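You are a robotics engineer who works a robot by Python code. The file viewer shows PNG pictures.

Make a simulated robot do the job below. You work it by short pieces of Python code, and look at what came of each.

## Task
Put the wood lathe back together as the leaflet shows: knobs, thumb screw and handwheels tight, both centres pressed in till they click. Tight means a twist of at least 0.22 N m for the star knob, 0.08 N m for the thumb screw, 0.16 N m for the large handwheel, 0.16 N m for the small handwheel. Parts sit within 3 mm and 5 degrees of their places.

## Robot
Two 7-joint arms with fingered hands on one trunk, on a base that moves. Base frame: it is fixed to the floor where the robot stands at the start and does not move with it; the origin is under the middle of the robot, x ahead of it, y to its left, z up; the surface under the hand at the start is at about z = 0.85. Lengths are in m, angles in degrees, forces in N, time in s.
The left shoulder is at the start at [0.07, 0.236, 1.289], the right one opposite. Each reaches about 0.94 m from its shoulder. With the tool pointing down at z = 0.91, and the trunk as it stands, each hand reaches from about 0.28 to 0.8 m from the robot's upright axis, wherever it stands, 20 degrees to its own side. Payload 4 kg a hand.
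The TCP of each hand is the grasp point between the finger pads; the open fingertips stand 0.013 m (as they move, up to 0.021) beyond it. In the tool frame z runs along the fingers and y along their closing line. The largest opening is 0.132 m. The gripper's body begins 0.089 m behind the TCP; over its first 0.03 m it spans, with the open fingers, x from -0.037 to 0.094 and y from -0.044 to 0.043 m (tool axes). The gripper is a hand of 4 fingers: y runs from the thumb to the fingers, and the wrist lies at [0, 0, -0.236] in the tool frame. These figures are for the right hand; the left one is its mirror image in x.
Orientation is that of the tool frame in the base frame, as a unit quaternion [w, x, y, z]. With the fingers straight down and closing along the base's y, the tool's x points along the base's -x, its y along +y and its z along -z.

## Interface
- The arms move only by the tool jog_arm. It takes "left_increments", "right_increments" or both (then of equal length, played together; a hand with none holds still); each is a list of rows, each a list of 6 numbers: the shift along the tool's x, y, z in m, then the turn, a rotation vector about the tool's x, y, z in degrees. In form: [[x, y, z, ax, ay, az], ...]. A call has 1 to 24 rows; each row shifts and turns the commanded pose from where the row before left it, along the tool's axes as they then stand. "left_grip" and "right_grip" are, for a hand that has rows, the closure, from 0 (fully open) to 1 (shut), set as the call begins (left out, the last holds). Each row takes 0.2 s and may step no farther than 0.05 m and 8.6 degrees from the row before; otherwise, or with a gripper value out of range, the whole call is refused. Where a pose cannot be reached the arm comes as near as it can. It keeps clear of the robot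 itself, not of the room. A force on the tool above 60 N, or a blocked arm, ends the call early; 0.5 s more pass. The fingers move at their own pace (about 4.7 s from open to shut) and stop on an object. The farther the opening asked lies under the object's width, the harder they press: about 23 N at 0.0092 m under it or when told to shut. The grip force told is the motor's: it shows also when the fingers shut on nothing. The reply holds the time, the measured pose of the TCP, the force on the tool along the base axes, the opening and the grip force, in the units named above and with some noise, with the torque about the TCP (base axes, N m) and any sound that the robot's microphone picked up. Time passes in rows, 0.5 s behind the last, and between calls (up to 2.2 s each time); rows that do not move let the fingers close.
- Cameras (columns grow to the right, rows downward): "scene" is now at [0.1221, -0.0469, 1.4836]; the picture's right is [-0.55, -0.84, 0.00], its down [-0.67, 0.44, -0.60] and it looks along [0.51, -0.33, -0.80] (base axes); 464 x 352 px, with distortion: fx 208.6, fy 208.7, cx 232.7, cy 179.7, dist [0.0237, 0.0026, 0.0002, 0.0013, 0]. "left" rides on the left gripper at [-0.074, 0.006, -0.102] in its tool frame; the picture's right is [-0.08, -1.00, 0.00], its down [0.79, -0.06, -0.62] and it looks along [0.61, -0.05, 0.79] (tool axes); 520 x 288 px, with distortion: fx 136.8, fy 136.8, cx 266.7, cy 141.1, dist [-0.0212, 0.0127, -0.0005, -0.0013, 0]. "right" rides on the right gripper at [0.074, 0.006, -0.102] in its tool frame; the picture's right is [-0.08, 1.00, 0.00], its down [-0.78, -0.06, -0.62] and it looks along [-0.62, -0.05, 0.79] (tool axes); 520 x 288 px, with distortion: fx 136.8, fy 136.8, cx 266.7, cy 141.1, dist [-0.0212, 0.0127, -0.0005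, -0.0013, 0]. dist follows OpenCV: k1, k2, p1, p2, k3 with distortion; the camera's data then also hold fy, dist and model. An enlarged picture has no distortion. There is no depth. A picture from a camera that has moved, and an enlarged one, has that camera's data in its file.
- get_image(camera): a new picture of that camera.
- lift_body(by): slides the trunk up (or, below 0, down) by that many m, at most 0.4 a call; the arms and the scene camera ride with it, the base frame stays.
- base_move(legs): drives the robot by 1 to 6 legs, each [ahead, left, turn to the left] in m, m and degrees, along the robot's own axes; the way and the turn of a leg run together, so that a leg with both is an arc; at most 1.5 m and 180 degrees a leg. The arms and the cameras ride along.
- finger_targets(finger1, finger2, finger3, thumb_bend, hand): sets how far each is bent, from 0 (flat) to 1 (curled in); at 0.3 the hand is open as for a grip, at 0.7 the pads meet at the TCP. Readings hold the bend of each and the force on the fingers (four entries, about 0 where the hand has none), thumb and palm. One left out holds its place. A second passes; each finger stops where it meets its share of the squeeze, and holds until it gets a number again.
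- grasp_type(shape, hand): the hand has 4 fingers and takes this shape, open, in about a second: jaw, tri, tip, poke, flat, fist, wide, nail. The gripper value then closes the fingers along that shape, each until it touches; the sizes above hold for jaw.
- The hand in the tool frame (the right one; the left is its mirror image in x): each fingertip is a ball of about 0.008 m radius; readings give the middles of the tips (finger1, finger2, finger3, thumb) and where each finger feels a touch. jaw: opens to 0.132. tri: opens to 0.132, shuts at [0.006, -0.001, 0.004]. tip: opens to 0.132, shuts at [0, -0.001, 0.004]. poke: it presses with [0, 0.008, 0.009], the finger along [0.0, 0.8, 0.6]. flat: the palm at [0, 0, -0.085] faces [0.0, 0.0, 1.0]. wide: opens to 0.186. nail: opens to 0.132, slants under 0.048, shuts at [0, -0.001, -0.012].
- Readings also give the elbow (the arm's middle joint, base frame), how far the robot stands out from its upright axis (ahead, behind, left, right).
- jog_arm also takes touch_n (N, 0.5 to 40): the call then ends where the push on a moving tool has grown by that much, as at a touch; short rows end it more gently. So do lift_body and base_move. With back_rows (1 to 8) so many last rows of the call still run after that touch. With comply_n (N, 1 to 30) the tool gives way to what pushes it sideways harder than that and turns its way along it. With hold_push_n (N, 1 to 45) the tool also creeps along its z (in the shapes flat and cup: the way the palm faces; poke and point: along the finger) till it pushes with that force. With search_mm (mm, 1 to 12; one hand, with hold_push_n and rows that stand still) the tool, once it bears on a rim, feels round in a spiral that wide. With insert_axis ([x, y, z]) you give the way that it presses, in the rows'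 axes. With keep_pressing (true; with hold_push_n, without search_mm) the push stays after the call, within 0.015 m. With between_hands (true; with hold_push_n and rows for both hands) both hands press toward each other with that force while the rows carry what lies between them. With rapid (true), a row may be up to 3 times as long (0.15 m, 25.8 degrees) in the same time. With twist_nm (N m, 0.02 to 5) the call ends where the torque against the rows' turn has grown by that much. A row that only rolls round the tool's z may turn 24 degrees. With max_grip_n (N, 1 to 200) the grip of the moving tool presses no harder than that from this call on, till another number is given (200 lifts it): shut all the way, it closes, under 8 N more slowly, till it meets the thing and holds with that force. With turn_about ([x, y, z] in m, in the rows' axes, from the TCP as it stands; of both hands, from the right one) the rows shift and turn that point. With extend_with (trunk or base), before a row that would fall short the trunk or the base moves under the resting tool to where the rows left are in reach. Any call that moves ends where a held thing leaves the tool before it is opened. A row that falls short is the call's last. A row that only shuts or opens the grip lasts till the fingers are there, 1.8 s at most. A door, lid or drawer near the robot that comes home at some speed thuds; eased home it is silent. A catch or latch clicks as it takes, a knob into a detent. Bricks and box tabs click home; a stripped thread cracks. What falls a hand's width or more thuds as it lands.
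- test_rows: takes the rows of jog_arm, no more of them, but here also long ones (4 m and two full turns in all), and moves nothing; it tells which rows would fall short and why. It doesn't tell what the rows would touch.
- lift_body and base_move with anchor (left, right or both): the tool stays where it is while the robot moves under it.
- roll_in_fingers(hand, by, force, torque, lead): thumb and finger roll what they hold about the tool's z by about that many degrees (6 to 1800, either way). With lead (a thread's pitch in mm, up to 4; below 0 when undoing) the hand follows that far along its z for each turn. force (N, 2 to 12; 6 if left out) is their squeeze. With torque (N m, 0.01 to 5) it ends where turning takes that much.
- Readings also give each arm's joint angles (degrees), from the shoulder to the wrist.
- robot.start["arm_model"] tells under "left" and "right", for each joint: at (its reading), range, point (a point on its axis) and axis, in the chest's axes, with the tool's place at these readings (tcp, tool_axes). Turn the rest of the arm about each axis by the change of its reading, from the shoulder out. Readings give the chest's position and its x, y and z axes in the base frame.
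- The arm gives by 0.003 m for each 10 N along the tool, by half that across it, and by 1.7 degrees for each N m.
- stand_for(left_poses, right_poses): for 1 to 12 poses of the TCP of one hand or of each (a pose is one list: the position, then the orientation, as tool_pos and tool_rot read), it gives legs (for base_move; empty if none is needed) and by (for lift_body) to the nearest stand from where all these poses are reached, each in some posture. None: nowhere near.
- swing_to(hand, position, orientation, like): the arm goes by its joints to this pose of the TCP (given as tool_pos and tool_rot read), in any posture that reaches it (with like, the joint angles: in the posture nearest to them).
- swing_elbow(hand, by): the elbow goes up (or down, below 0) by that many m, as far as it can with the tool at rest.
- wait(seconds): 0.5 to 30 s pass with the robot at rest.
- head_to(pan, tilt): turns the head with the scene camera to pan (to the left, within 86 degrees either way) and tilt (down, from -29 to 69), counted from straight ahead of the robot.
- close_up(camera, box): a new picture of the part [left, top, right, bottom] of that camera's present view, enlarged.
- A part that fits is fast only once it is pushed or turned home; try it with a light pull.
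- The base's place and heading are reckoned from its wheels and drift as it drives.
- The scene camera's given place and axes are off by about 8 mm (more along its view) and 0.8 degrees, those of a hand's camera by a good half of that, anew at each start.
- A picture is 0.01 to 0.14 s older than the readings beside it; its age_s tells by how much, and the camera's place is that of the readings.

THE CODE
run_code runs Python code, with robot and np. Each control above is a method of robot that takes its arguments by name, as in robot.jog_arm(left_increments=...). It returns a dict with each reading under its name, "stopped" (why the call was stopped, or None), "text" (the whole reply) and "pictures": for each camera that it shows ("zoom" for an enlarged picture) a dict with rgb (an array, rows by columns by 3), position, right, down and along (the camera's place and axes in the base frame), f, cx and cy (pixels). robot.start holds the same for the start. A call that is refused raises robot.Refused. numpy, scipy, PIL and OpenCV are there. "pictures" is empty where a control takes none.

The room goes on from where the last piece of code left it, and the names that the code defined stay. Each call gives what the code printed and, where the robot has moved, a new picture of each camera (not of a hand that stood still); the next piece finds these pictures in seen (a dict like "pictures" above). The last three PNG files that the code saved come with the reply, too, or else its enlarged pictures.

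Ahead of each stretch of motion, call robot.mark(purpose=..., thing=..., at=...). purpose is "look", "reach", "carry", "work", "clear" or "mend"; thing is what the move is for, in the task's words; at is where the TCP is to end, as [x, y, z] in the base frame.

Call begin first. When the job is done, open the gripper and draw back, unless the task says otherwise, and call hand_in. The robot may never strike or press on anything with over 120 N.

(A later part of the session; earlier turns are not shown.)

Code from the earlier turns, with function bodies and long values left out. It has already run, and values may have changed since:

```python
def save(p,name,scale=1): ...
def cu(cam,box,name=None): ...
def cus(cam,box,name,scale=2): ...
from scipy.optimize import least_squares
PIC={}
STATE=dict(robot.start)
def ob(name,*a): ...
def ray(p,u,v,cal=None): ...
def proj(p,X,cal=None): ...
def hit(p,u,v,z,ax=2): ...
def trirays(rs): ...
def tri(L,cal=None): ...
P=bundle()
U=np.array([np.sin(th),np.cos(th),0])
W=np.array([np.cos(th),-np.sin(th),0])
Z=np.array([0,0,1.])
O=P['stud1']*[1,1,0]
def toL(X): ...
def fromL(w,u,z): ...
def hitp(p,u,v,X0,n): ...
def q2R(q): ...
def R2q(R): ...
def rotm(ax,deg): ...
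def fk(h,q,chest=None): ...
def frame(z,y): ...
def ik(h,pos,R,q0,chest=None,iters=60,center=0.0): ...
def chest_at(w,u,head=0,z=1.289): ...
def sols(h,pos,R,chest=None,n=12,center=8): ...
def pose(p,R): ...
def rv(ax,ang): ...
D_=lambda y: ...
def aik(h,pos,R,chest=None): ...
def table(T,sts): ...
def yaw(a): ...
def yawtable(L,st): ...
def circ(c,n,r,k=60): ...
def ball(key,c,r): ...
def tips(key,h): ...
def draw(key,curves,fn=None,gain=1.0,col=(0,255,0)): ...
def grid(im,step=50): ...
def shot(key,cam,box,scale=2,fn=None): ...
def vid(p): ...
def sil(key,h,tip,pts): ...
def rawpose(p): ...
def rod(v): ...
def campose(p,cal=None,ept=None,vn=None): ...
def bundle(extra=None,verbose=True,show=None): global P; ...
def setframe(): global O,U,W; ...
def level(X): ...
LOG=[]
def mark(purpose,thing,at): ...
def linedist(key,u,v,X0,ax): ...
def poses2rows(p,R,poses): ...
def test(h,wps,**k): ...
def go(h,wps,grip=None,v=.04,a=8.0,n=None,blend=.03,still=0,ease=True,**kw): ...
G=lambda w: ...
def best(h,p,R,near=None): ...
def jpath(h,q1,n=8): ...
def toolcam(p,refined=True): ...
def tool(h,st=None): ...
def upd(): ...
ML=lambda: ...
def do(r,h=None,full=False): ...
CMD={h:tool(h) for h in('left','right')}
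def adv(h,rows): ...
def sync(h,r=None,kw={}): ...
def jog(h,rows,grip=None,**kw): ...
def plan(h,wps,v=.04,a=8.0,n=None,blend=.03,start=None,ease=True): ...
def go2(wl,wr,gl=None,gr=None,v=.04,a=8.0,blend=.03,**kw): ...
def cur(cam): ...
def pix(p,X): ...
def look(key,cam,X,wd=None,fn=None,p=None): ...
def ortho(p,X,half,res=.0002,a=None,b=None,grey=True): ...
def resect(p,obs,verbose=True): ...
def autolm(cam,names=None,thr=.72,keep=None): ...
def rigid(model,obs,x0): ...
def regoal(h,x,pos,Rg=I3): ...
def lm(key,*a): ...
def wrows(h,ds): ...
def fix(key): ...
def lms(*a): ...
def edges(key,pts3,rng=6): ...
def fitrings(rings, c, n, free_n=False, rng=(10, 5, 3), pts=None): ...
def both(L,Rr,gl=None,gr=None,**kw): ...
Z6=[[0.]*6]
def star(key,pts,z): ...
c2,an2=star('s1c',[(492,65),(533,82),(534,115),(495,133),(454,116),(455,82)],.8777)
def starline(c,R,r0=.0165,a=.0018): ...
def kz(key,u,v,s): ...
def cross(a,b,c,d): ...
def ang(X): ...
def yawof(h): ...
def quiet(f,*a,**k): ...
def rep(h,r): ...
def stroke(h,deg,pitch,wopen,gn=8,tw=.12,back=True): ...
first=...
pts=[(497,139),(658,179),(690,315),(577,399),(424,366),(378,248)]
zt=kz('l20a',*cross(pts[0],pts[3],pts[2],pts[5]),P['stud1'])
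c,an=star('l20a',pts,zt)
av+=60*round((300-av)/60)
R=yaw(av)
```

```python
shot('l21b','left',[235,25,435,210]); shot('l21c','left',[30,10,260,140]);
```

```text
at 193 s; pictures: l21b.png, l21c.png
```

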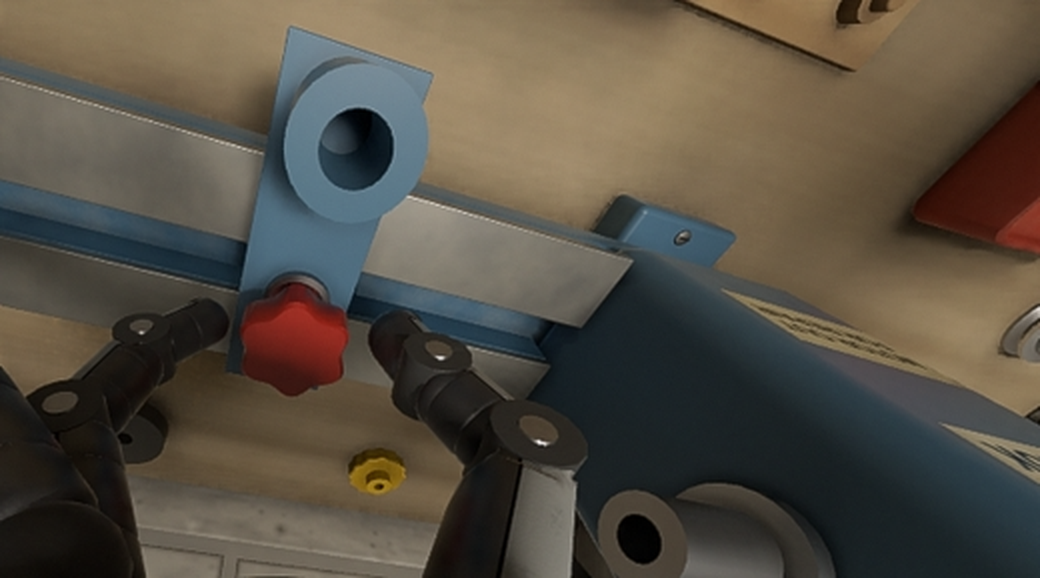

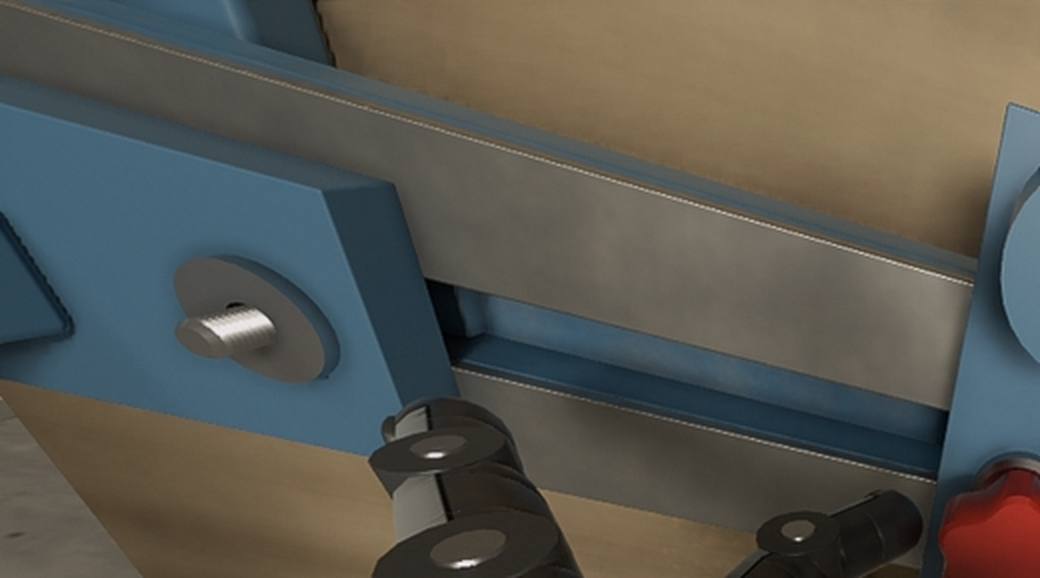

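```python
lms('stud2','l21c',195,340,'qB','l21c',323,190,'footL','l21b',683,238,'wayFL','l21b',634,259,'wayFLi','l21b',580,328,'smallw','l21b',379,488,'spin','l21b',638,538,'bigw','l21b',125,438); fix('l21b')
pts=[(548,181),(678,251),(666,381),(535,425),(405,356),(408,235)]
zt=kz('l21a',*cross(pts[1],pts[4],pts[2],pts[5]),P['stud1']); c,an=star('l21a',pts,zt)
R=CMD['left'][1]; jog('left',plan('left',[(fromL(0,0,zt-.001)+.0005*R[:,1],yaw(280.5))])[0])
def tighten(h,tw,deg,step=2.0,gn=200):
    r=jog(h,Z6*3+[[0,0,0,0,0,step]]*int(deg/step),grip=1,max_grip_n=gn,twist_nm=tw); rep(h,r); return r
r=tighten('left',.33,42)
look('l22a','left',P['stud1']+.015*Z,120); print(yawof('left'))
```

```text
left resect [-0.7  0.5 -0.5] [ 0.15 -0.04 -0.13] res [0.3 0.2 0.2 0.2 0.6 0.5 0.2 1. ]
left fixed at [-0.004   0.0003  0.9732]
knob top z 0.9761 miss 0.1
star [0.0003 0.0009 0.9761] r [0.0171 0.0176 0.0185 0.0179 0.0177 0.0177] lobe angle 10.497580939536533
t 194.0 stopped: None ["left joints allow a turn about the tool's z of: [280.0, -90.0]"]
  left L [0.001  0.0001 0.9739] z [ 0.003  0.004 -1.   ] y [ 0.184 -0.983 -0.004] F [-0.1 -0.2 -0.3] M [-0.02  0.01  0.01] w 0.0452 g 0.0 [0.0, 0.1, 0.0, 0.0, 0.2, 0.0] q [  88    0 -113   78  -67    2   90]
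t 198.3 stopped: stopped in row 10 (left hand): the torque grew by the amount asked; the commanded pose is now the measured one ['left_touch: [-, [0.0017, 0.0167, 0.0056], -, [-0.0007, -0.0183, 0.003]]', "left joints allow a turn about the tool's z of: [270.0, -100.0]", 'stopped in row 10 (left hand): the torque grew by the amount asked; the commanded pose is now the measured one']
  left L [-0.0001 -0.0002  0.9733] z [ 0.002  0.003 -1.   ] y [-0.016 -1.    -0.003] F [-1.5  0.1  0.5] M [-0.    0.01  0.24] w 0.0307 g 22.7 [0.0, 19.7, 0.0, 0.0, 19.1, 0.1] q [  89   -1 -115   78  -66    4   79]
198.3 L [-0.0001 -0.0002  0.9733] Ftool [-1.5 -0.  -0.5] Mz -0.24 w 0.0307 [0.0, 19.7, 0.0, 0.0, 19.1, 0.1] q7 79.2 stopped in row 10 (left hand): the torque grew by the amount asked; th []
269.0677933306358
at 198 s; pictures: scene, left, l22a.png
```

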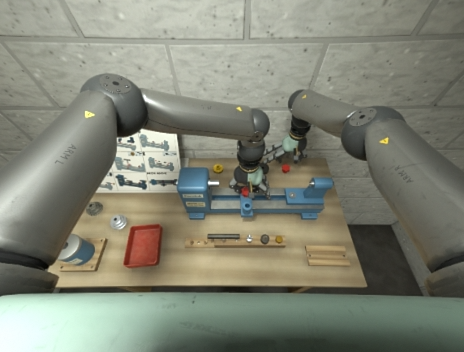

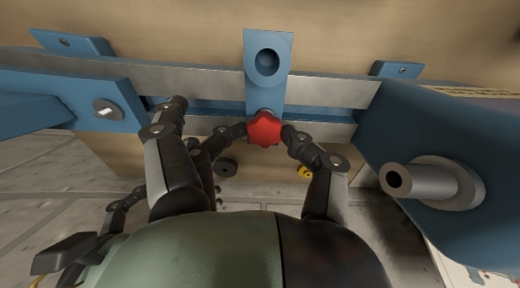

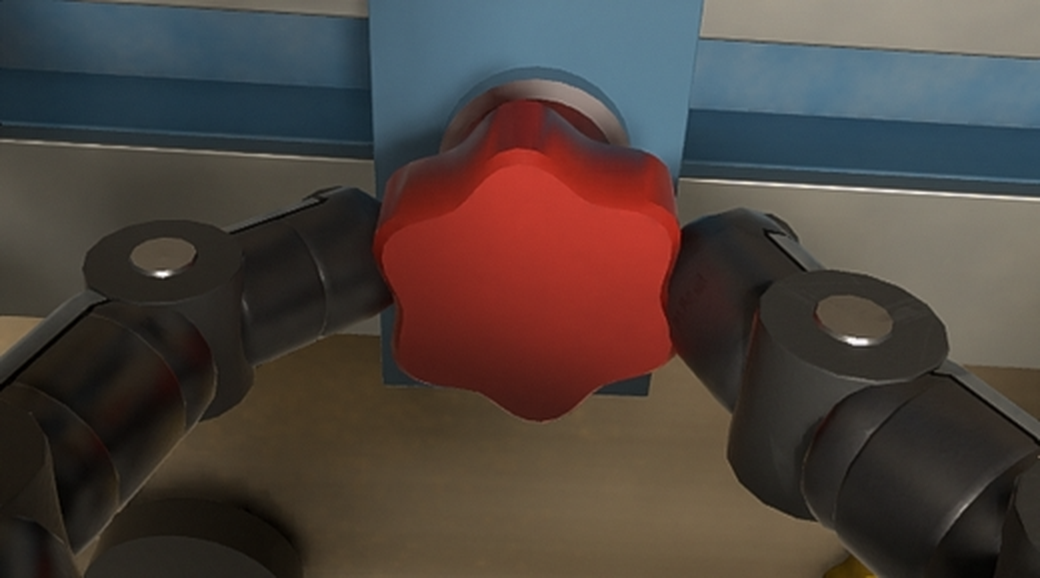

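```python
mark('clear','star knob',fromL(-.15,.08,.99))
jog('left',Z6,grip=G(.05))
look('r22a','right',c2,110)
t,R=toolcam('r12a'); c,an=star('r12a',[(511,176),(632,238),(630,381),(508,437),(385,379),(385,238)],.8777); print(R.T@(c-t),toL(t),toL(CMD['right'][0]),toL(hit('r12a',1039,200,.87)))
CMD['right']=(t,CMD['right'][1]); Rr_=yaw(90+an); gr=c*[1,1,0]+.8768*Z+.0005*Rr_[:,1]
wl=[fromL(0,0,1.025),(fromL(-.09,.01,1.03),yaw(235)),(fromL(-.15,.07,1.0),yaw(185)),(fromL(-.15,.08,.975),yaw(180))]
mark('reach','star knob',gr)
both(plan('left',wl,v=.03,blend=.02)[0],plan('right',[(gr,Rr_)],v=.008)[0],gr=G(.043))
look('x1','right',c,110)
```

```text
t 200.0 stopped: None ['left_mean force: [-0.05, -0.12, 0.08]', 'right_mean force: [-0.07, 0.14, 0.06]', "left joints allow a turn about the tool's z of: [270.0, -100.0]"]
  left L [0.0013 0.     0.973 ] z [ 0.001  0.005 -1.   ] y [-0.024 -1.    -0.005] F [ 0.7 -0.4  0.5] M [ 0.   -0.04  0.01] w 0.0508 g 0.0 [0.0, 0.0, 0.1, 0.0, 0.0, 0.0] q [  89   -1 -115   78  -66    4   79]
star [ 0.1786 -0.1903  0.8777] r [0.0177 0.0179 0.0187 0.0183 0.0186 0.018 ] lobe angle -7.357046839630072
[-0.0032 -0.0018  0.0479] [ 0.1757 -0.1883  0.9256] [ 0.1769 -0.1885  0.925 ] [ 0.1752 -0.123   0.87  ]
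t 202.5 stopped: None ['right hand out of reach, approached as far as the arm can: row 7 (row 7: joint 3 at its end (1 is at the shoulder); short by 0.006 m and 0.0 degrees)', "left joints allow a turn about the tool's z of: [250.0, -110.0]", "right joints allow a turn about the tool's z of: [120.0, -220.0]"]
  left L [-0.0888  0.0135  1.0286] z [ 0.003 -0.    -1.   ] y [-0.588 -0.809 -0.002] F [-0.1  0.3  0.4] M [-0.04 -0.02  0.  ] w 0.0508 g 0.1 [0.0, 0.0, 0.0, 0.0, 0.1, 0.1] q [  98    4 -113  104  -66    2   63]
  right L [ 0.1776 -0.1856  0.8856] z [-0.004  0.005 -1.   ] y [0.114 0.993 0.005] F [0.1 0.8 0.4] M [ 0.    0.   -0.02] w 0.044 g 0.1 [0.0, 0.0, 0.0, 0.0, 0.0, 0.0] q [  75    1 -144   19  -48   41   49]
at 202 s; pictures: scene, right, left, r22a.png, x1.png
```

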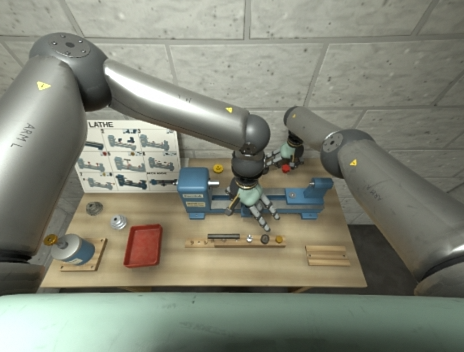

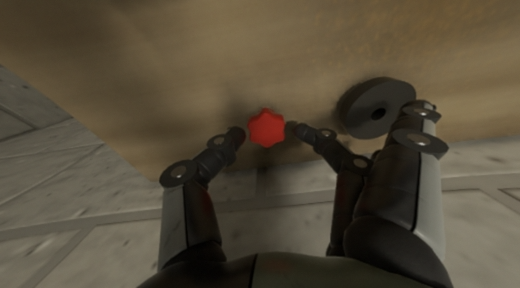

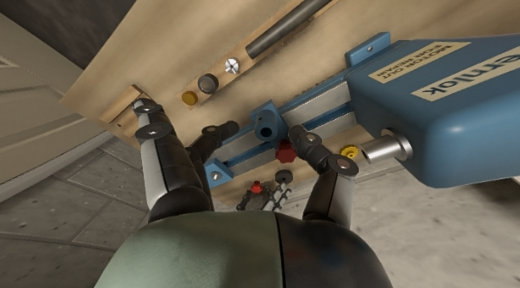

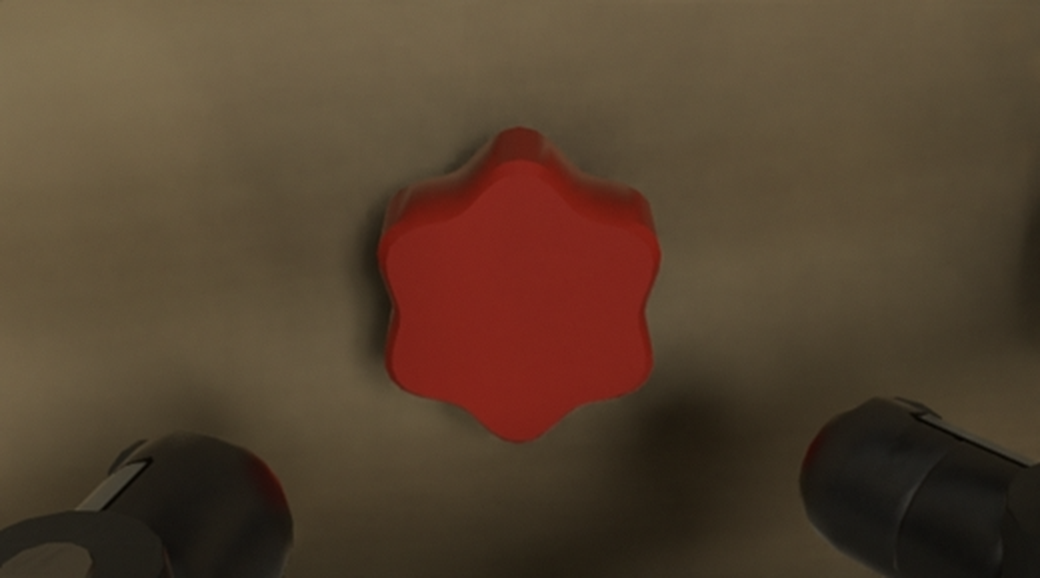

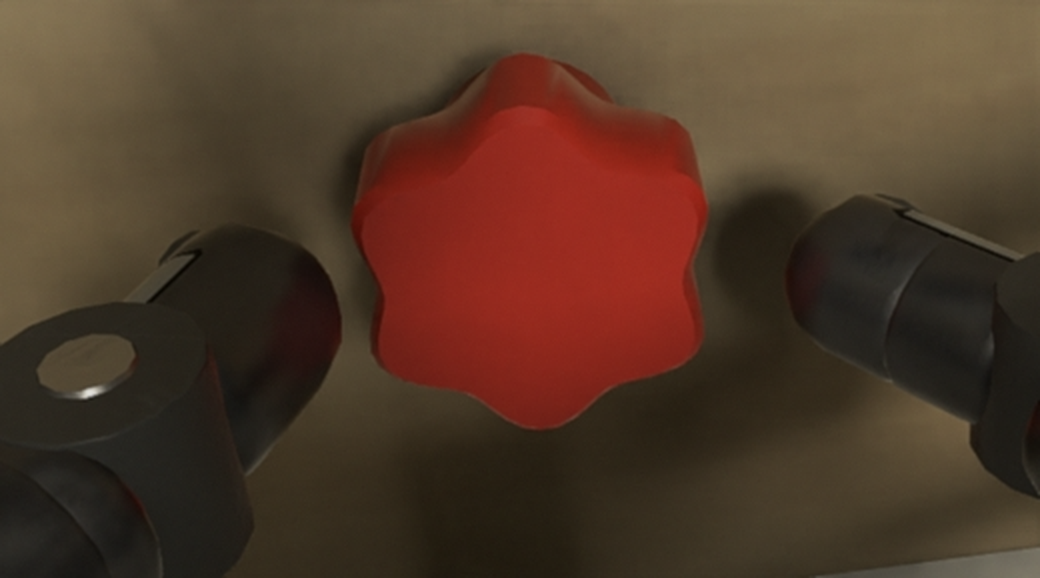

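```python
PIC['r23a']=PIC['x1']; t,R=toolcam('r23a'); c,an=star('r23a',[(527,122),(684,190),(693,352),(538,427),(381,362),(372,208)],.8777); print(R.T@(c-t))
CMD['right']=(t,R); gr=c*[1,1,0]+.8768*Z+.0005*Rr_[:,1]
test('right',[(gr,Rr_)],v=.004)
q,m,e=aik('right',gr,Rr_); print(q[::max(1,len(q)//8)].round(0),m[::max(1,len(q)//8)].round(0),e[::max(1,len(q)//8)].round(3)); print(STATE['right_elbow'],STATE['chest position'])
```

```text
star [ 0.1776 -0.1889  0.8777] r [0.0177 0.0179 0.0188 0.0187 0.0186 0.0177] lobe angle -8.12240692720114
[-0.0004 -0.0034  0.0078]
4 rows: every row is in reach
right fingertips at the last pose, as now bent (base frame): [[0.699, -0.416, 0.89], [0.705, -0.492, 0.873], [0.743, -0.428, 0.889], [0.691, -0.551, 0.875]]
[[ 46.   0.  -1.  35.  -4. -81. -78.]
 [ 46.   1.  -1.  35. -10. -80. -73.]
 [ 46.  -1.   0.  35.   6. -81. -88.]
 [ 47.   2.  -2.  33. -18. -79. -65.]
 [ 48.   3.  -3.  32. -21. -79. -62.]
 [ 49.   3.  -4.  30. -25. -78. -58.]
 [ 51.   4.  -6.  27. -30. -75. -53.]
 [ 53.   5.  -9.  23. -35. -72. -48.]
 [ 58.   5. -15.  15. -40. -66. -42.]] [23. 23. 22. 21. 20. 18. 15. 11.  3.] [[ 0.338 -0.234 -0.218]
 [ 0.339 -0.239 -0.217]
 [ 0.338 -0.225 -0.218]
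 [ 0.343 -0.245 -0.212]
 [ 0.345 -0.248 -0.209]
 [ 0.348 -0.251 -0.204]
 [ 0.354 -0.255 -0.195]
 [ 0.362 -0.259 -0.183]
 [ 0.376 -0.258 -0.158]]
[0.4097, -0.4836, 1.3058] [0.0374, -0.2261, 1.421]
at 202 s; pictures: scene
```

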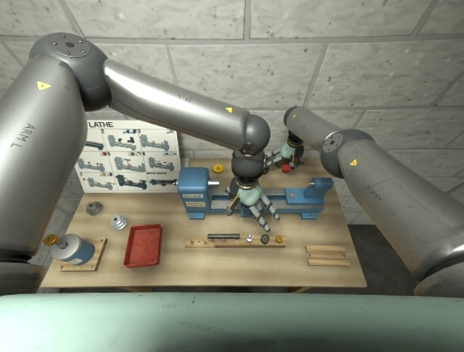

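```python
def lift(by,**k):
    r=do(robot.lift_body(by=float(by),**k),['left','right'])
    for h in CMD: CMD[h]=tool(h)
    return r
lift(-.009)
both(plan('left',[(fromL(-.15,.07,1.0),yaw(185)),(fromL(-.15,.08,.975),yaw(180))],v=.03,blend=.02)[0],[[0,-.001,0,0,0,0]]*3)
look('x1','right',c,110); shot('x2','right',[290,40,480,180]); print(STATE['right_fingertips'])
```

```text
t 203.4 stopped: None []
  left L [-0.0888  0.0129  1.0203] z [ 0.004 -0.    -1.   ] y [-0.589 -0.808 -0.002] F [ 0.1  0.8 -0.5] M [0.01 0.   0.02] w 0.0508 g 0.1 [0.0, 0.0, 0.0, 0.0, 0.0, 0.0] q [  98    4 -113  104  -66    2   63]
  right L [ 0.1765 -0.1872  0.8785] z [-0.005  0.004 -1.   ] y [0.112 0.994 0.003] F [ 0.  -0.3  0.6] M [ 0.03 -0.05  0.  ] w 0.044 g 0.0 [0.0, 0.0, 0.0, 0.0, 0.1, 0.0] q [  75    1 -145   20  -47   41   50]
t 206.2 stopped: None ["left joints allow a turn about the tool's z of: [190.0, -160.0]", "right joints allow a turn about the tool's z of: [120.0, -220.0]"]
  left L [-0.1489  0.0795  0.9739] z [ 0.  0. -1.] y [-1.     0.003 -0.   ] F [ 0.1  0.4 -0.4] M [-0.05  0.02  0.02] w 0.0508 g 0.1 [0.0, 0.0, 0.0, 0.0, 0.1, 0.1] q [  98   10 -124  119  -58   -8   15]
  right L [ 0.1771 -0.1889  0.8762] z [-0.004  0.003 -1.   ] y [0.115 0.993 0.002] F [0.  0.6 0.1] M [-0.02  0.01  0.03] w 0.044 g 0.0 [0.0, 0.0, 0.0, 0.0, 0.0, 0.0] q [  75    1 -144   20  -48   41   49]
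[[0.023, 0.102, -0.0123], [0.0012, 0.03, 0.0051], [-0.0233, 0.1007, -0.0115], [0.0004, -0.0317, 0.0031]]
at 206 s; pictures: scene, right, left, x1.png, x2.png
```

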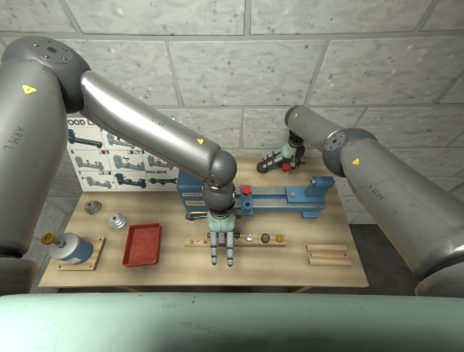

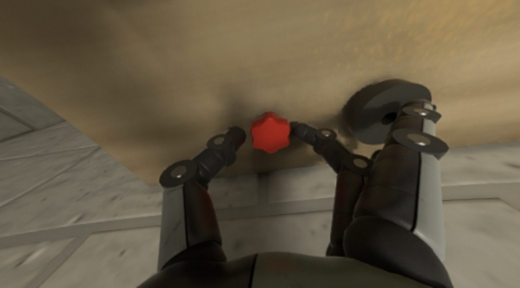

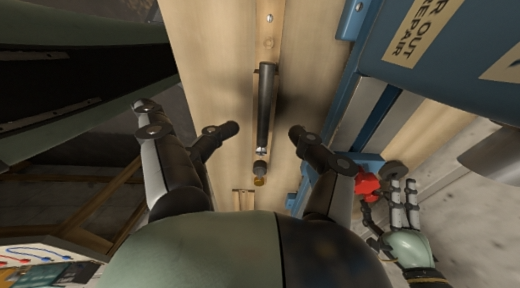

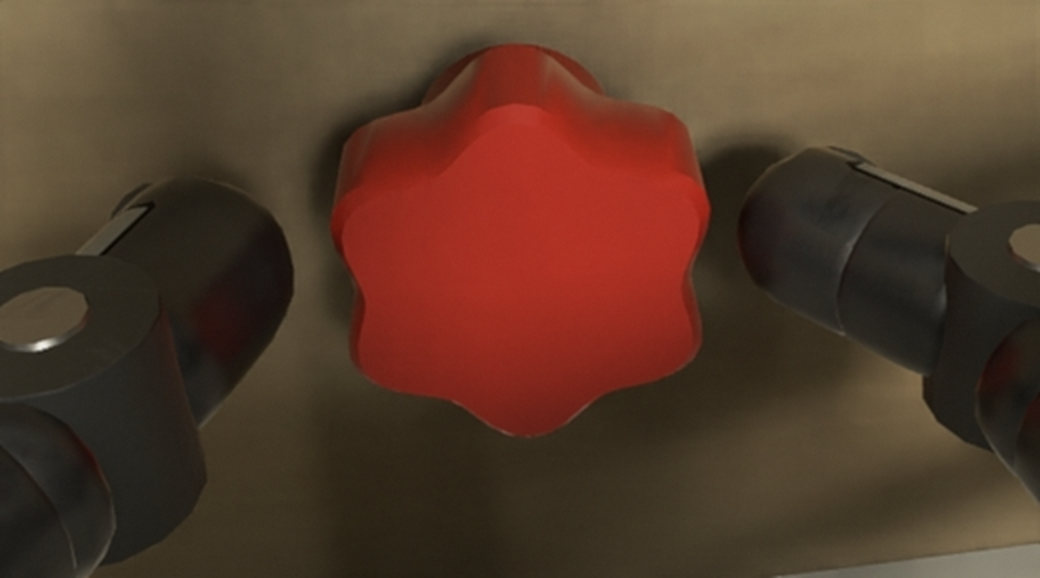

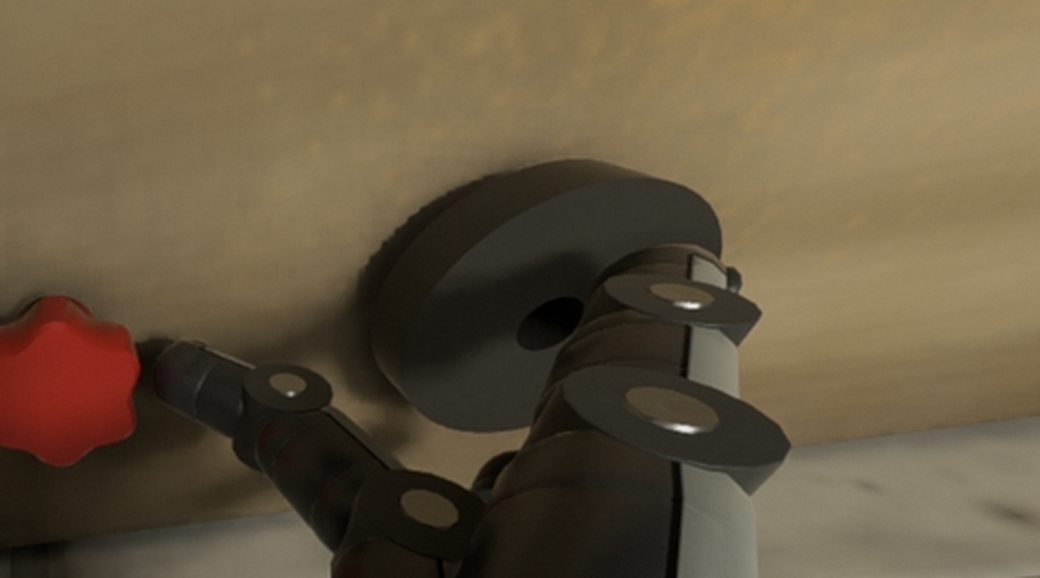

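```python
PIC['r24b']=PIC['x2']
def intool(key,u,v,x):
    t,R=toolcam(key); return R.T@(hitp(key,u,v,t+x*R[:,0],R[:,0])-t)
print('f2',intool('r24b',287,384,.011),intool('r24b',429,508,.012),'f1',intool('r24b',681,295,.034),intool('r24b',672,409,.035))
print('th',PIC['r10b']['state']['right_fingertips'][3],intool('r10b',406,381,.012),intool('r10b',271,474,.013),'f1',PIC['r10b']['state']['right_fingertips'][0],intool('r10b',940,283,.034),intool('r10b',986,377,.035))
print('open f1',intool('r0t1',494,160,.034),intool('r0t1',683,423,.035),'th',intool('r0t',113,243,.012),intool('r0t',91,360,.013))
do(robot.finger_targets(hand='right',finger1=0,finger3=0,finger2=.7,thumb_bend=.7),'right'); print(STATE['right_bend'])
look('x1','right',c,110)
```

```text
f2 [ 0.011   0.0419 -0.0156] [ 0.012   0.0496 -0.0474] f1 [ 0.034   0.0813 -0.0331] [ 0.035   0.0593 -0.0568]
th [0.0001, -0.0211, 0.0029] [ 0.012  -0.0299 -0.0171] [ 0.013  -0.0488 -0.0453] f1 [0.0228, 0.0862, -0.0012] [ 0.034   0.0728 -0.0274] [ 0.035   0.0573 -0.0554]
open f1 [ 0.034   0.0655 -0.0219] [ 0.035   0.0544 -0.0523] th [ 0.012  -0.0682 -0.0191] [ 0.013  -0.0553 -0.0493]
t 207.5 stopped: None ['left_mean force: [0.11, 0.05, 0.19]', 'right_mean force: [-0.08, -0.18, 0.57]', 'right_touch: [-, [0.0001, 0.0218, 0.0078], -, [-0.0004, -0.0141, 0.006]]']
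  right L [ 0.1778 -0.1884  0.878 ] z [-0.002  0.005 -1.   ] y [0.115 0.993 0.005] F [-0.3 -0.   1.9] M [0.03 0.01 0.01] w 0.1123 g 2.8 [0.0, 2.5, 0.1, 0.0, 3.1, 0.0] q [  75    1 -144   20  -48   41   49]
[0.0, 0.57, 0.02, 0.65]
at 207 s; pictures: scene, right, x1.png
```

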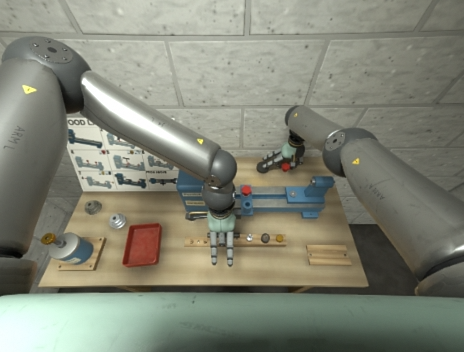

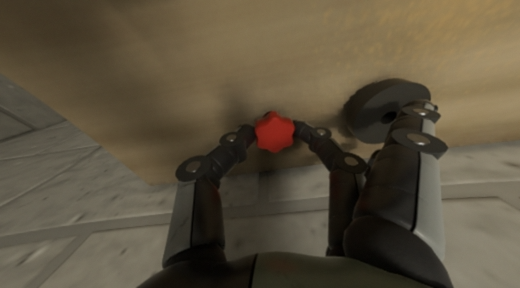

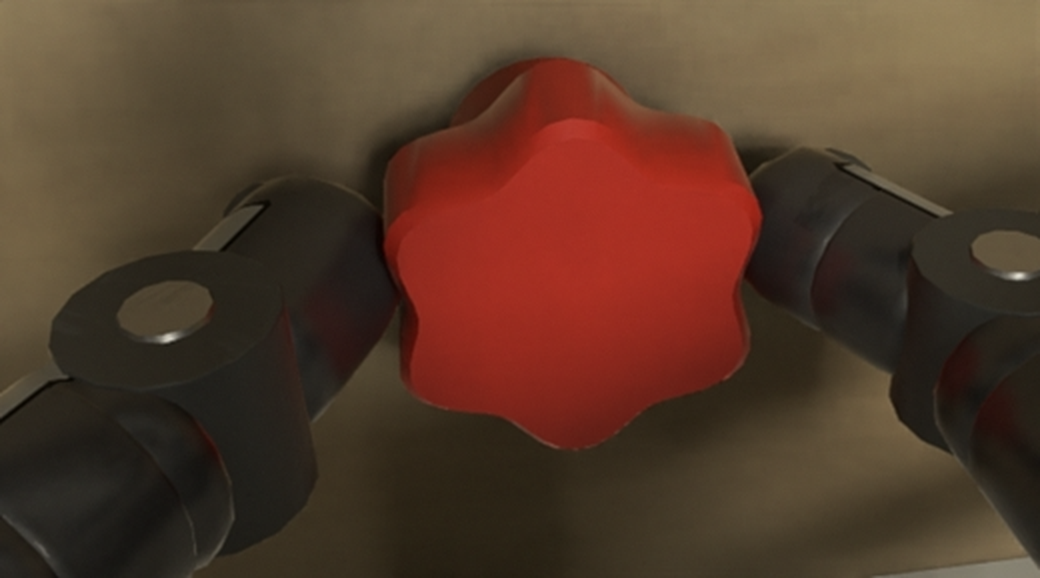

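```python
mark('carry','star knob',fromL(0,-.1726,.984))
jog('right',wrows('right',[.0002*Z,.0003*Z,.003*Z,.008*Z,.012*Z-.002*W,.012*Z-.004*W]),grip=1,max_grip_n=16)
look('r25a','right',CMD['right'][0],110)
def seg(a,b,r,n=8): return [(np.array(a)+(np.array(b)-np.array(a))*t,r) for t in np.linspace(0,1,n)]
def handpts(h,w=.04,spare=.26):
    s=1 if h=='right' else -1; k=(w-.022)/(.132-.022); L=[]
    def fing(x,tip,dip,pip,sg=1,r=.0095): 
        return seg([x,sg*tip[0],tip[1]],[x,sg*dip[0],dip[1]],r)+seg([x,sg*dip[0],dip[1]],[x,sg*pip[0],pip[1]],r+.0015)+seg([x,sg*pip[0],pip[1]],[x,sg*.028,-.095],r+.003)
    L+=fing(0,(w/2+.008,.005),(.033+.033*k,-.016-.006*k),(.047+.008*k,-.046-.006*k))
    L+=fing(0,(w/2+.01,.004),(.030+.038*k,-.017-.002*k),(.049+.006*k,-.045-.004*k),-1,.0105)
    for sp in({0.,spare}):
        j=sp/.3
        for x in(-.023,.023): L+=fing(x,(.103-.029*j,-.012+.017*j),(.082-.016*j,-.033+.011*j),(.0595-.005*j,-.057+.005*j))
    for x in(-.018,.018):
        for y in(-.024,.024): L+=seg([x,y,-.106],[x,y,-.135],.02,3)
    L+=seg([0,0,-.15],[0,0,-.24],.043,5)+seg([s*.04,.006,-.125],[s*.082,.006,-.112],.012,4)+[(np.array([s*.082,.006,-.113]),.019)]+seg([-s*.05,0,-.125],[-s*.05,0,-.155],.016,3)
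    return np.array([l[0] for l in L]),np.array([l[1] for l in L])
def sbox(X,lo,hi): lo=np.array(lo);hi=np.array(hi); q=np.abs(X-(lo+hi)/2)-(hi-lo)/2; return np.linalg.norm(np.maximum(q,0),axis=1)+np.minimum(q.max(1),0)
def scyl(X,ax,c,r,a,b):
    o=[i for i in range(3) if i!=ax]; q=np.c_[np.linalg.norm(X[:,o]-c,axis=1)-r,np.abs(X[:,ax]-(a+b)/2)-abs(b-a)/2]; return np.linalg.norm(np.maximum(q,0),axis=1)+np.minimum(q.max(1),0)
ENV=dict(table=lambda X:sbox(X,(-.29,-.395,.8),(.26,.7,.85)),wall=lambda X:.263-X[:,0],bed=lambda X:sbox(X,(-.05,-.29,.85),(.05,.23,.925)),head=lambda X:sbox(X,(-.048,.129,.85),(.048,.231,1.066)),
 spindle=lambda X:scyl(X,1,(0,1.0255),.012,.096,.13),outb=lambda X:scyl(X,1,(0,1.0255),.015,.23,.238),quill=lambda X:scyl(X,1,(0,1.0255),.011,-.2152,-.23),barrel=lambda X:scyl(X,1,(0,1.0255),.02,-.2245,-.284),
 column=lambda X:sbox(X,(-.015,-.284,.94),(.015,-.216,1.01)),tplate=lambda X:sbox(X,(-.032,-.285,.92),(.032,-.152,.9425)),banjo=lambda X:sbox(X,(-.081,-.022,.92),(.042,.021,.9425)),socket=lambda X:scyl(X,2,(-.063,-.001),.016,.94,.983),
 knob1=lambda X:scyl(X,2,(0,0),.02,.946,.976),rack=lambda X:sbox(X,(-.168,-.14,.85),(-.132,.115,.884)),spur=lambda X:scyl(X,2,(-.15,-.015),.01,.88,.914),live=lambda X:np.minimum(scyl(X,2,(-.15,-.065),.014,.88,.905),scyl(X,2,(-.15,-.065),.004,.88,.924)),
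 leaflet=lambda X:np.where((X[:,1]>.24)&(X[:,2]<1.13),(.066+.58*(X[:,2]-.851)-X[:,0])*.865,1))
def clear(h,p,R,w=.04,skip=(),spare=.26,k=2):
    X,r=handpts(h,w,spare); X=(p+X@R.T-O)@ML().T
    return sorted([(round(float((f(X)-r).min())*1000),n) for n,f in ENV.items() if n not in skip])[:k]
for a in range(-40,240,10): print(a,clear('right',fromL(0,-.1726,.975),yaw(a),.046,k=1),end='; ')
print()
for a in(210,215,220,325,330,335): print(a,clear('left',fromL(0,0,.975),yaw(a),.046,skip=['knob1'],k=1),end='; ')
```

```text
t 210.1 stopped: None ['right_touch: [-, [-0.0008, 0.022, 0.0068], -, [0.0008, -0.0136, 0.0053]]', "right joints allow a turn about the tool's z of: [140.0, -230.0]"]
  right L [ 0.1719 -0.189   0.9131] z [-0.006  0.003 -1.   ] y [0.114 0.993 0.003] F [ 0.2  1.  -0.9] M [ 0.02 -0.01 -0.01] w 0.0198 g 16.0 [0.1, 19.9, 0.1, 0.1, 20.3, 0.0] q [  82    8 -131   34  -56   29   44]
-40 [(-7, 'barrel')]; -30 [(3, 'barrel')]; -20 [(11, 'barrel')]; -10 [(18, 'tplate')]; 0 [(18, 'tplate')]; 10 [(18, 'tplate')]; 20 [(18, 'tplate')]; 30 [(18, 'column')]; 40 [(12, 'column')]; 50 [(4, 'column')]; 60 [(-3, 'barrel')]; 70 [(-11, 'column')]; 80 [(-16, 'quill')]; 90 [(-20, 'quill')]; 100 [(-16, 'quill')]; 110 [(-11, 'column')]; 120 [(-3, 'barrel')]; 130 [(4, 'column')]; 140 [(12, 'column')]; 150 [(18, 'column')]; 160 [(18, 'tplate')]; 170 [(18, 'tplate')]; 180 [(18, 'tplate')]; 190 [(18, 'tplate')]; 200 [(11, 'barrel')]; 210 [(3, 'barrel')]; 220 [(-7, 'barrel')]; 230 [(-15, 'barrel')]; 
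210 [(-5, 'socket')]; 215 [(-1, 'socket')]; 220 [(4, 'socket')]; 325 [(13, 'socket')]; 330 [(10, 'socket')]; 335 [(8, 'socket')];
at 210 s; pictures: scene, right, r25a.png
```

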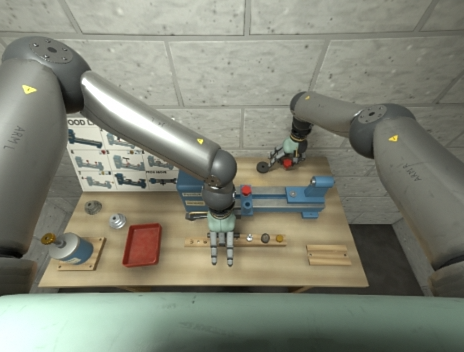

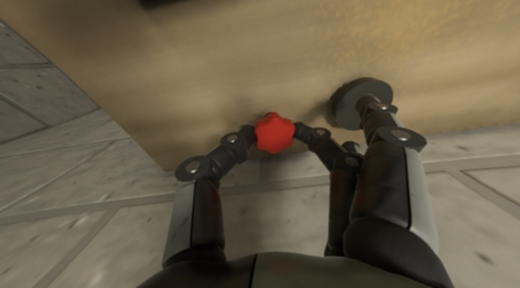

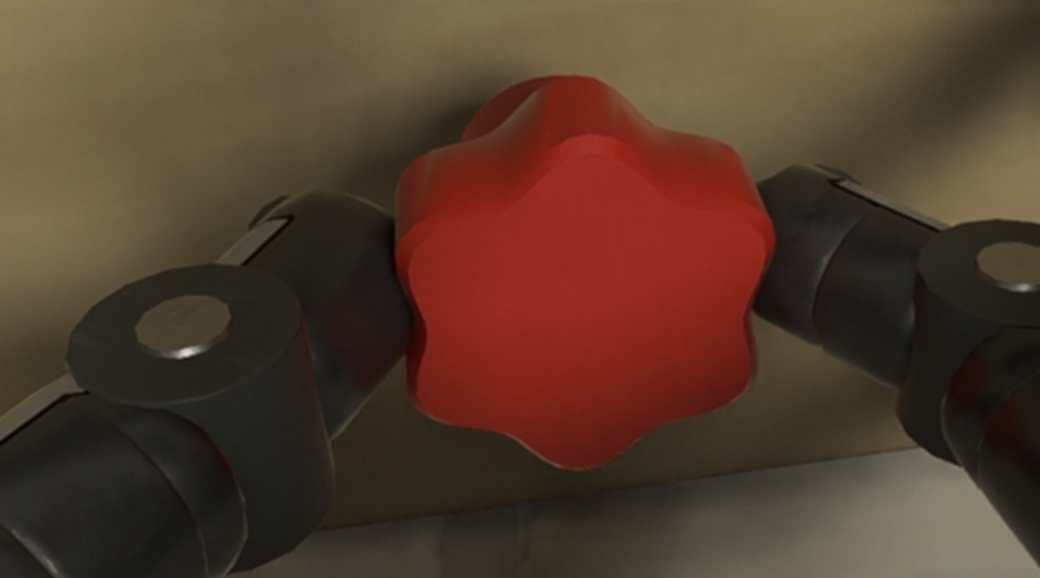

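```python
def tray(key,u,v):
    t,R=toolcam(key); o,d=ray(key,u,v); return R.T@(o-t),R.T@d
def knobres(key,lobes,hub,bot,x,rl,rh,hh,hb):
    R=rod(x[3:6]); c=x[:3]; r=[]
    for i,(u,v) in enumerate(lobes):
        o,d=tray(key,u,v); X=c+R@(rl*np.array([np.cos(np.pi/3*i),np.sin(np.pi/3*i),0])); r+=list(np.cross(X-o,d)*1000)
    for u,v in hub:
        o,d=tray(key,u,v); n=R[:,2]; cc=c+hh*n; X=o+d*((cc-o)@n)/(d@n); r.append((np.linalg.norm(X-cc)-rh)*2000)
    o,d=tray(key,*bot); r+=list(np.cross(c+R@np.array([.02,0,hb])-o,d)*1000)
    return np.array(r)
A=('r23a',[(527,122),(684,190),(693,352),(538,427),(381,362),(372,208)],[(460,97),(480,72),(560,62),(590,76),(612,102)],(524,54))
B=('r25a',[(590,153),(750,230),(747,393),(579,467),(419,399),(416,240)],[(462,140),(480,110),(505,89),(535,78)],(572,75))
up=toolcam('r23a')[1].T@(-Z)
s=least_squares(lambda x:np.r_[knobres(*A,x,*x[6:8],.029,x[8]),(rod(x[3:6])[:,2]-up)*1000,(x[2]-.0078)*1e4],[0,-.003,.008,0,0,0,.018,.01,.014],x_scale=.001); print(s.x,s.fun.std())
s2_=least_squares(lambda x:knobres(*B,x,*s.x[6:8],.029,s.x[8]),[0,.004,0,0,0,0],x_scale=.001); print(s2_.x[:3],np.degrees(s2_.x[3:]),s2_.fun.std())
kc_t=s2_.x[:3]; kn_t=rod(s2_.x[3:])[:,2]; print(kn_t,kc_t+.029*kn_t)
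```

```text
[-0.0003 -0.0032  0.0078  0.0048 -0.0043  0.0275  0.0181  0.0108  0.0095] 0.37381950293733973
[-0.0001  0.004  -0.0027] [3.1181 0.2421 3.2846] 0.3435807663710299
[ 0.0058 -0.0542  0.9985] [0.0001 0.0024 0.0262]
at 210 s; pictures: none, as the robot has not moved
```

```python
def tiltR(n): ax=np.cross([0,0,1.],n); return rod(ax/np.linalg.norm(ax)*np.arcsin(np.linalg.norm(ax)))
def pathclear(h,wps,w=.04,skip=(),spare=.26,**k):
    _,out=plan(h,wps,**k); c=[clear(h,p,R,w,skip,spare,1)[0] for p,R in out]; i=int(np.argmin([a[0] for a in c])); print('least clearance',c[i],'row',i+1,'of',len(c))
s2=toL(P['stud2']); kb_t=kc_t+.029*kn_t
def kpose(a,z): R=yaw(a)@tiltR(kn_t).T; return (fromL(s2[0],s2[1],z)-R@kb_t,R)
wp=[(fromL(.15,-.175,.985),yaw(100)),(fromL(.09,-.145,1.03),yaw(145)),(fromL(.025,-.15,1.03),yaw(190)),kpose(203,.99),kpose(203,.969)]
pathclear('right',wp,v=.03); test('right',wp,v=.03); print([clear('right',*kpose(a,.952),.032,k=1) for a in(203,150,140,135)])
go('right',wp,v=.03,blend=.02)
look('r26a','right',P['stud2']+.025*Z,130); draw('r26a',[],gain=1.4); shot('r26b','right',[80,0,460,215]); draw('r26b',[],gain=1.3); look('s26a','scene',P['stud2']+.01*Z)
```

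```text
least clearance (14, 'barrel') row 18 of 18
18 rows: every row is in reach
right fingertips at the last pose, as now bent (base frame): [[0.459, -0.529, 0.993], [0.501, -0.492, 0.988], [0.445, -0.485, 0.993], [0.545, -0.478, 0.987]]
[[(7, 'barrel')], [(18, 'column')], [(11, 'column')], [(8, 'column')]]
t 214.9 stopped: None ['right_touch: [-, [-0.0007, 0.0224, 0.0076], -, [0.0002, -0.0141, 0.0055]]', "right joints allow a turn about the tool's z of: [230.0, -130.0]"]
  right L [ 0.0042 -0.1697  0.9936] z [-0.05  -0.017 -0.999] y [-0.922 -0.384  0.053] F [-0.6 -0.4 -1.3] M [0.04 0.02 0.  ] w 0.0198 g 16.1 [0.1, 20.0, 0.0, 0.0, 20.3, 0.1] q [ 102   31 -127   98  -60    8  -48]
at 215 s; pictures: scene, right, r26a.png, r26b.png, s26a.png
```

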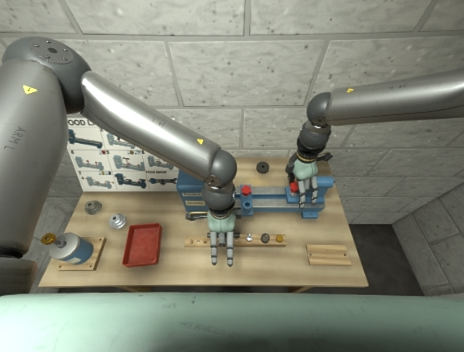

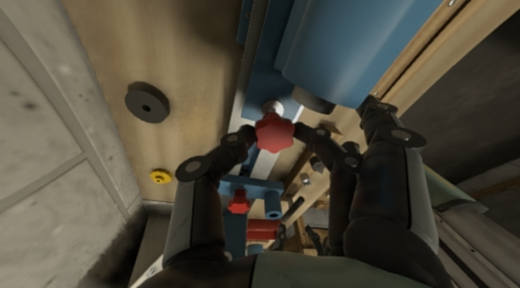

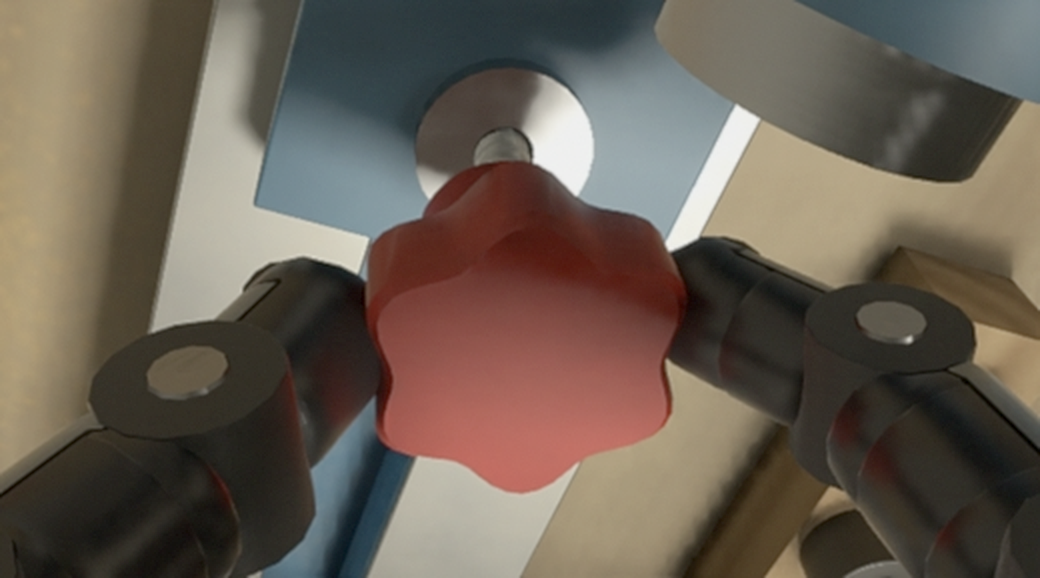

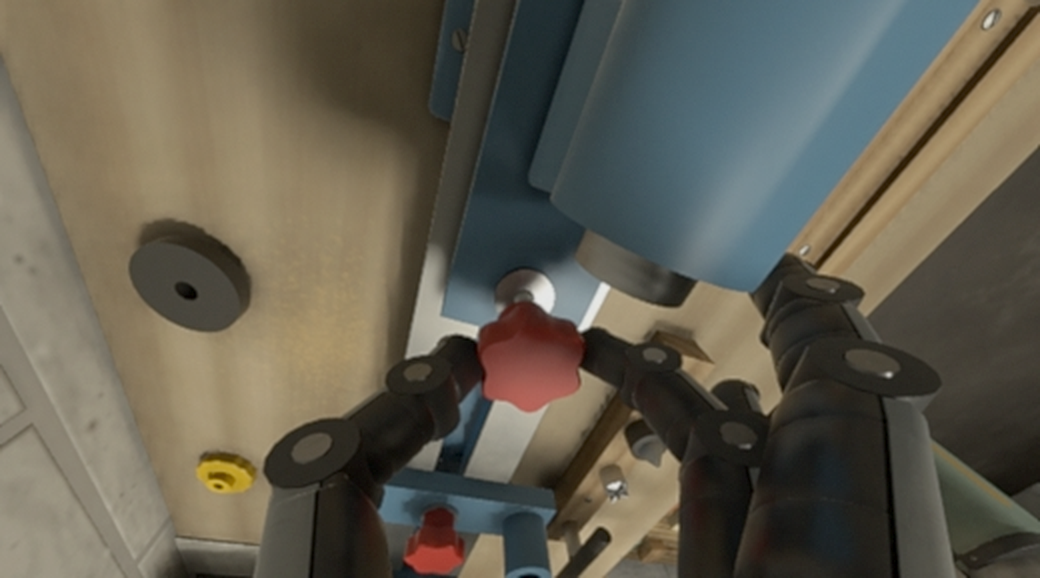

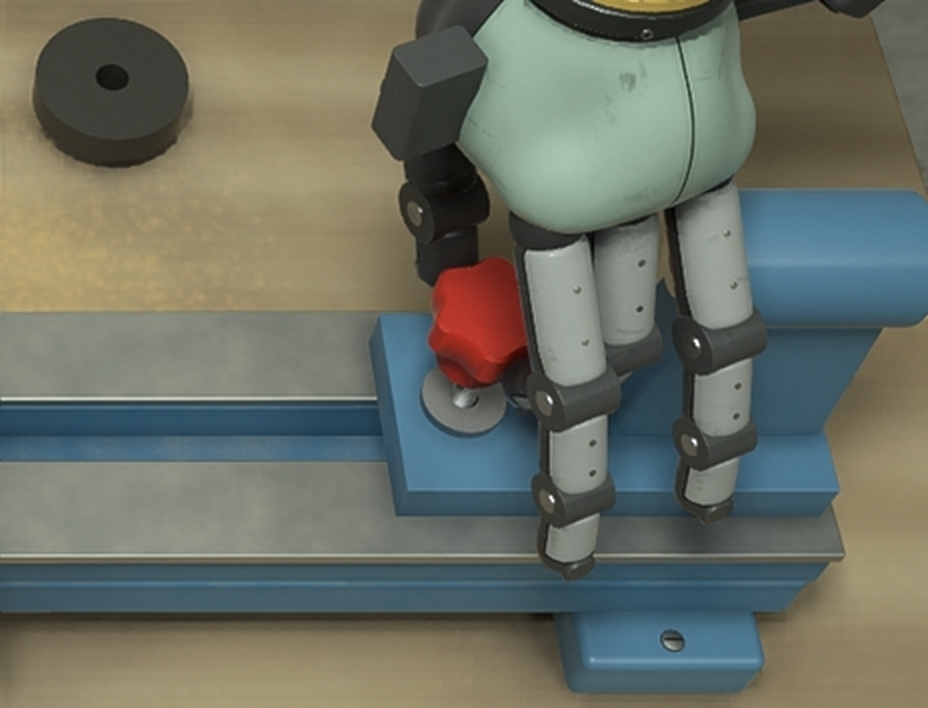

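```python
P['stud2b']=P['stud2']*[1,1,0]+.9465*Z
lms('qA','r26a',255,206,'stud2b','r26a',503,156,'smallw','r26b',216,482,'livetip','r26b',659,467); fix('r26a')
lm('s26a','footR',673,640,'qA',382,315,'qB',408,491,'bedFR',846,555); print('bigw now',toL(hit('s26a',112,77,.8735)),toL(hit('r26b',186,290,.8735)))
t,R=toolcam('r26a'); kb=t+R@kb_t; print(toL(kb),ML()@R@kn_t); Rk=R@rod(s2_.x[3:])
for k in('r26a','s26a'): draw(k,[starline(t+R@kc_t,Rk),circ(kb,R@kn_t,.0108),circ(P['stud2b'],Z,.004)],gain=1.4)
```

```text
right resect [-1.1 -0.8  0.5] [-0.55  0.17 -0.5 ] res [1.5 0.5 0.8 0.9]
right fixed at [ 0.0048 -0.1689  0.9933]
scene resect [-0.2 -0.1 -0.1] [-0.01 -0.04  0.05] res [0.3 0.1 0.3 0.2]
bigw now [ 0.181  -0.0856  0.8735] [ 0.1806 -0.084   0.8735]
[ 0.0013 -0.1701  0.9673] [ 0.0019  0.0086 -1.    ]
at 215 s; pictures: r26a.png, s26a.png
```

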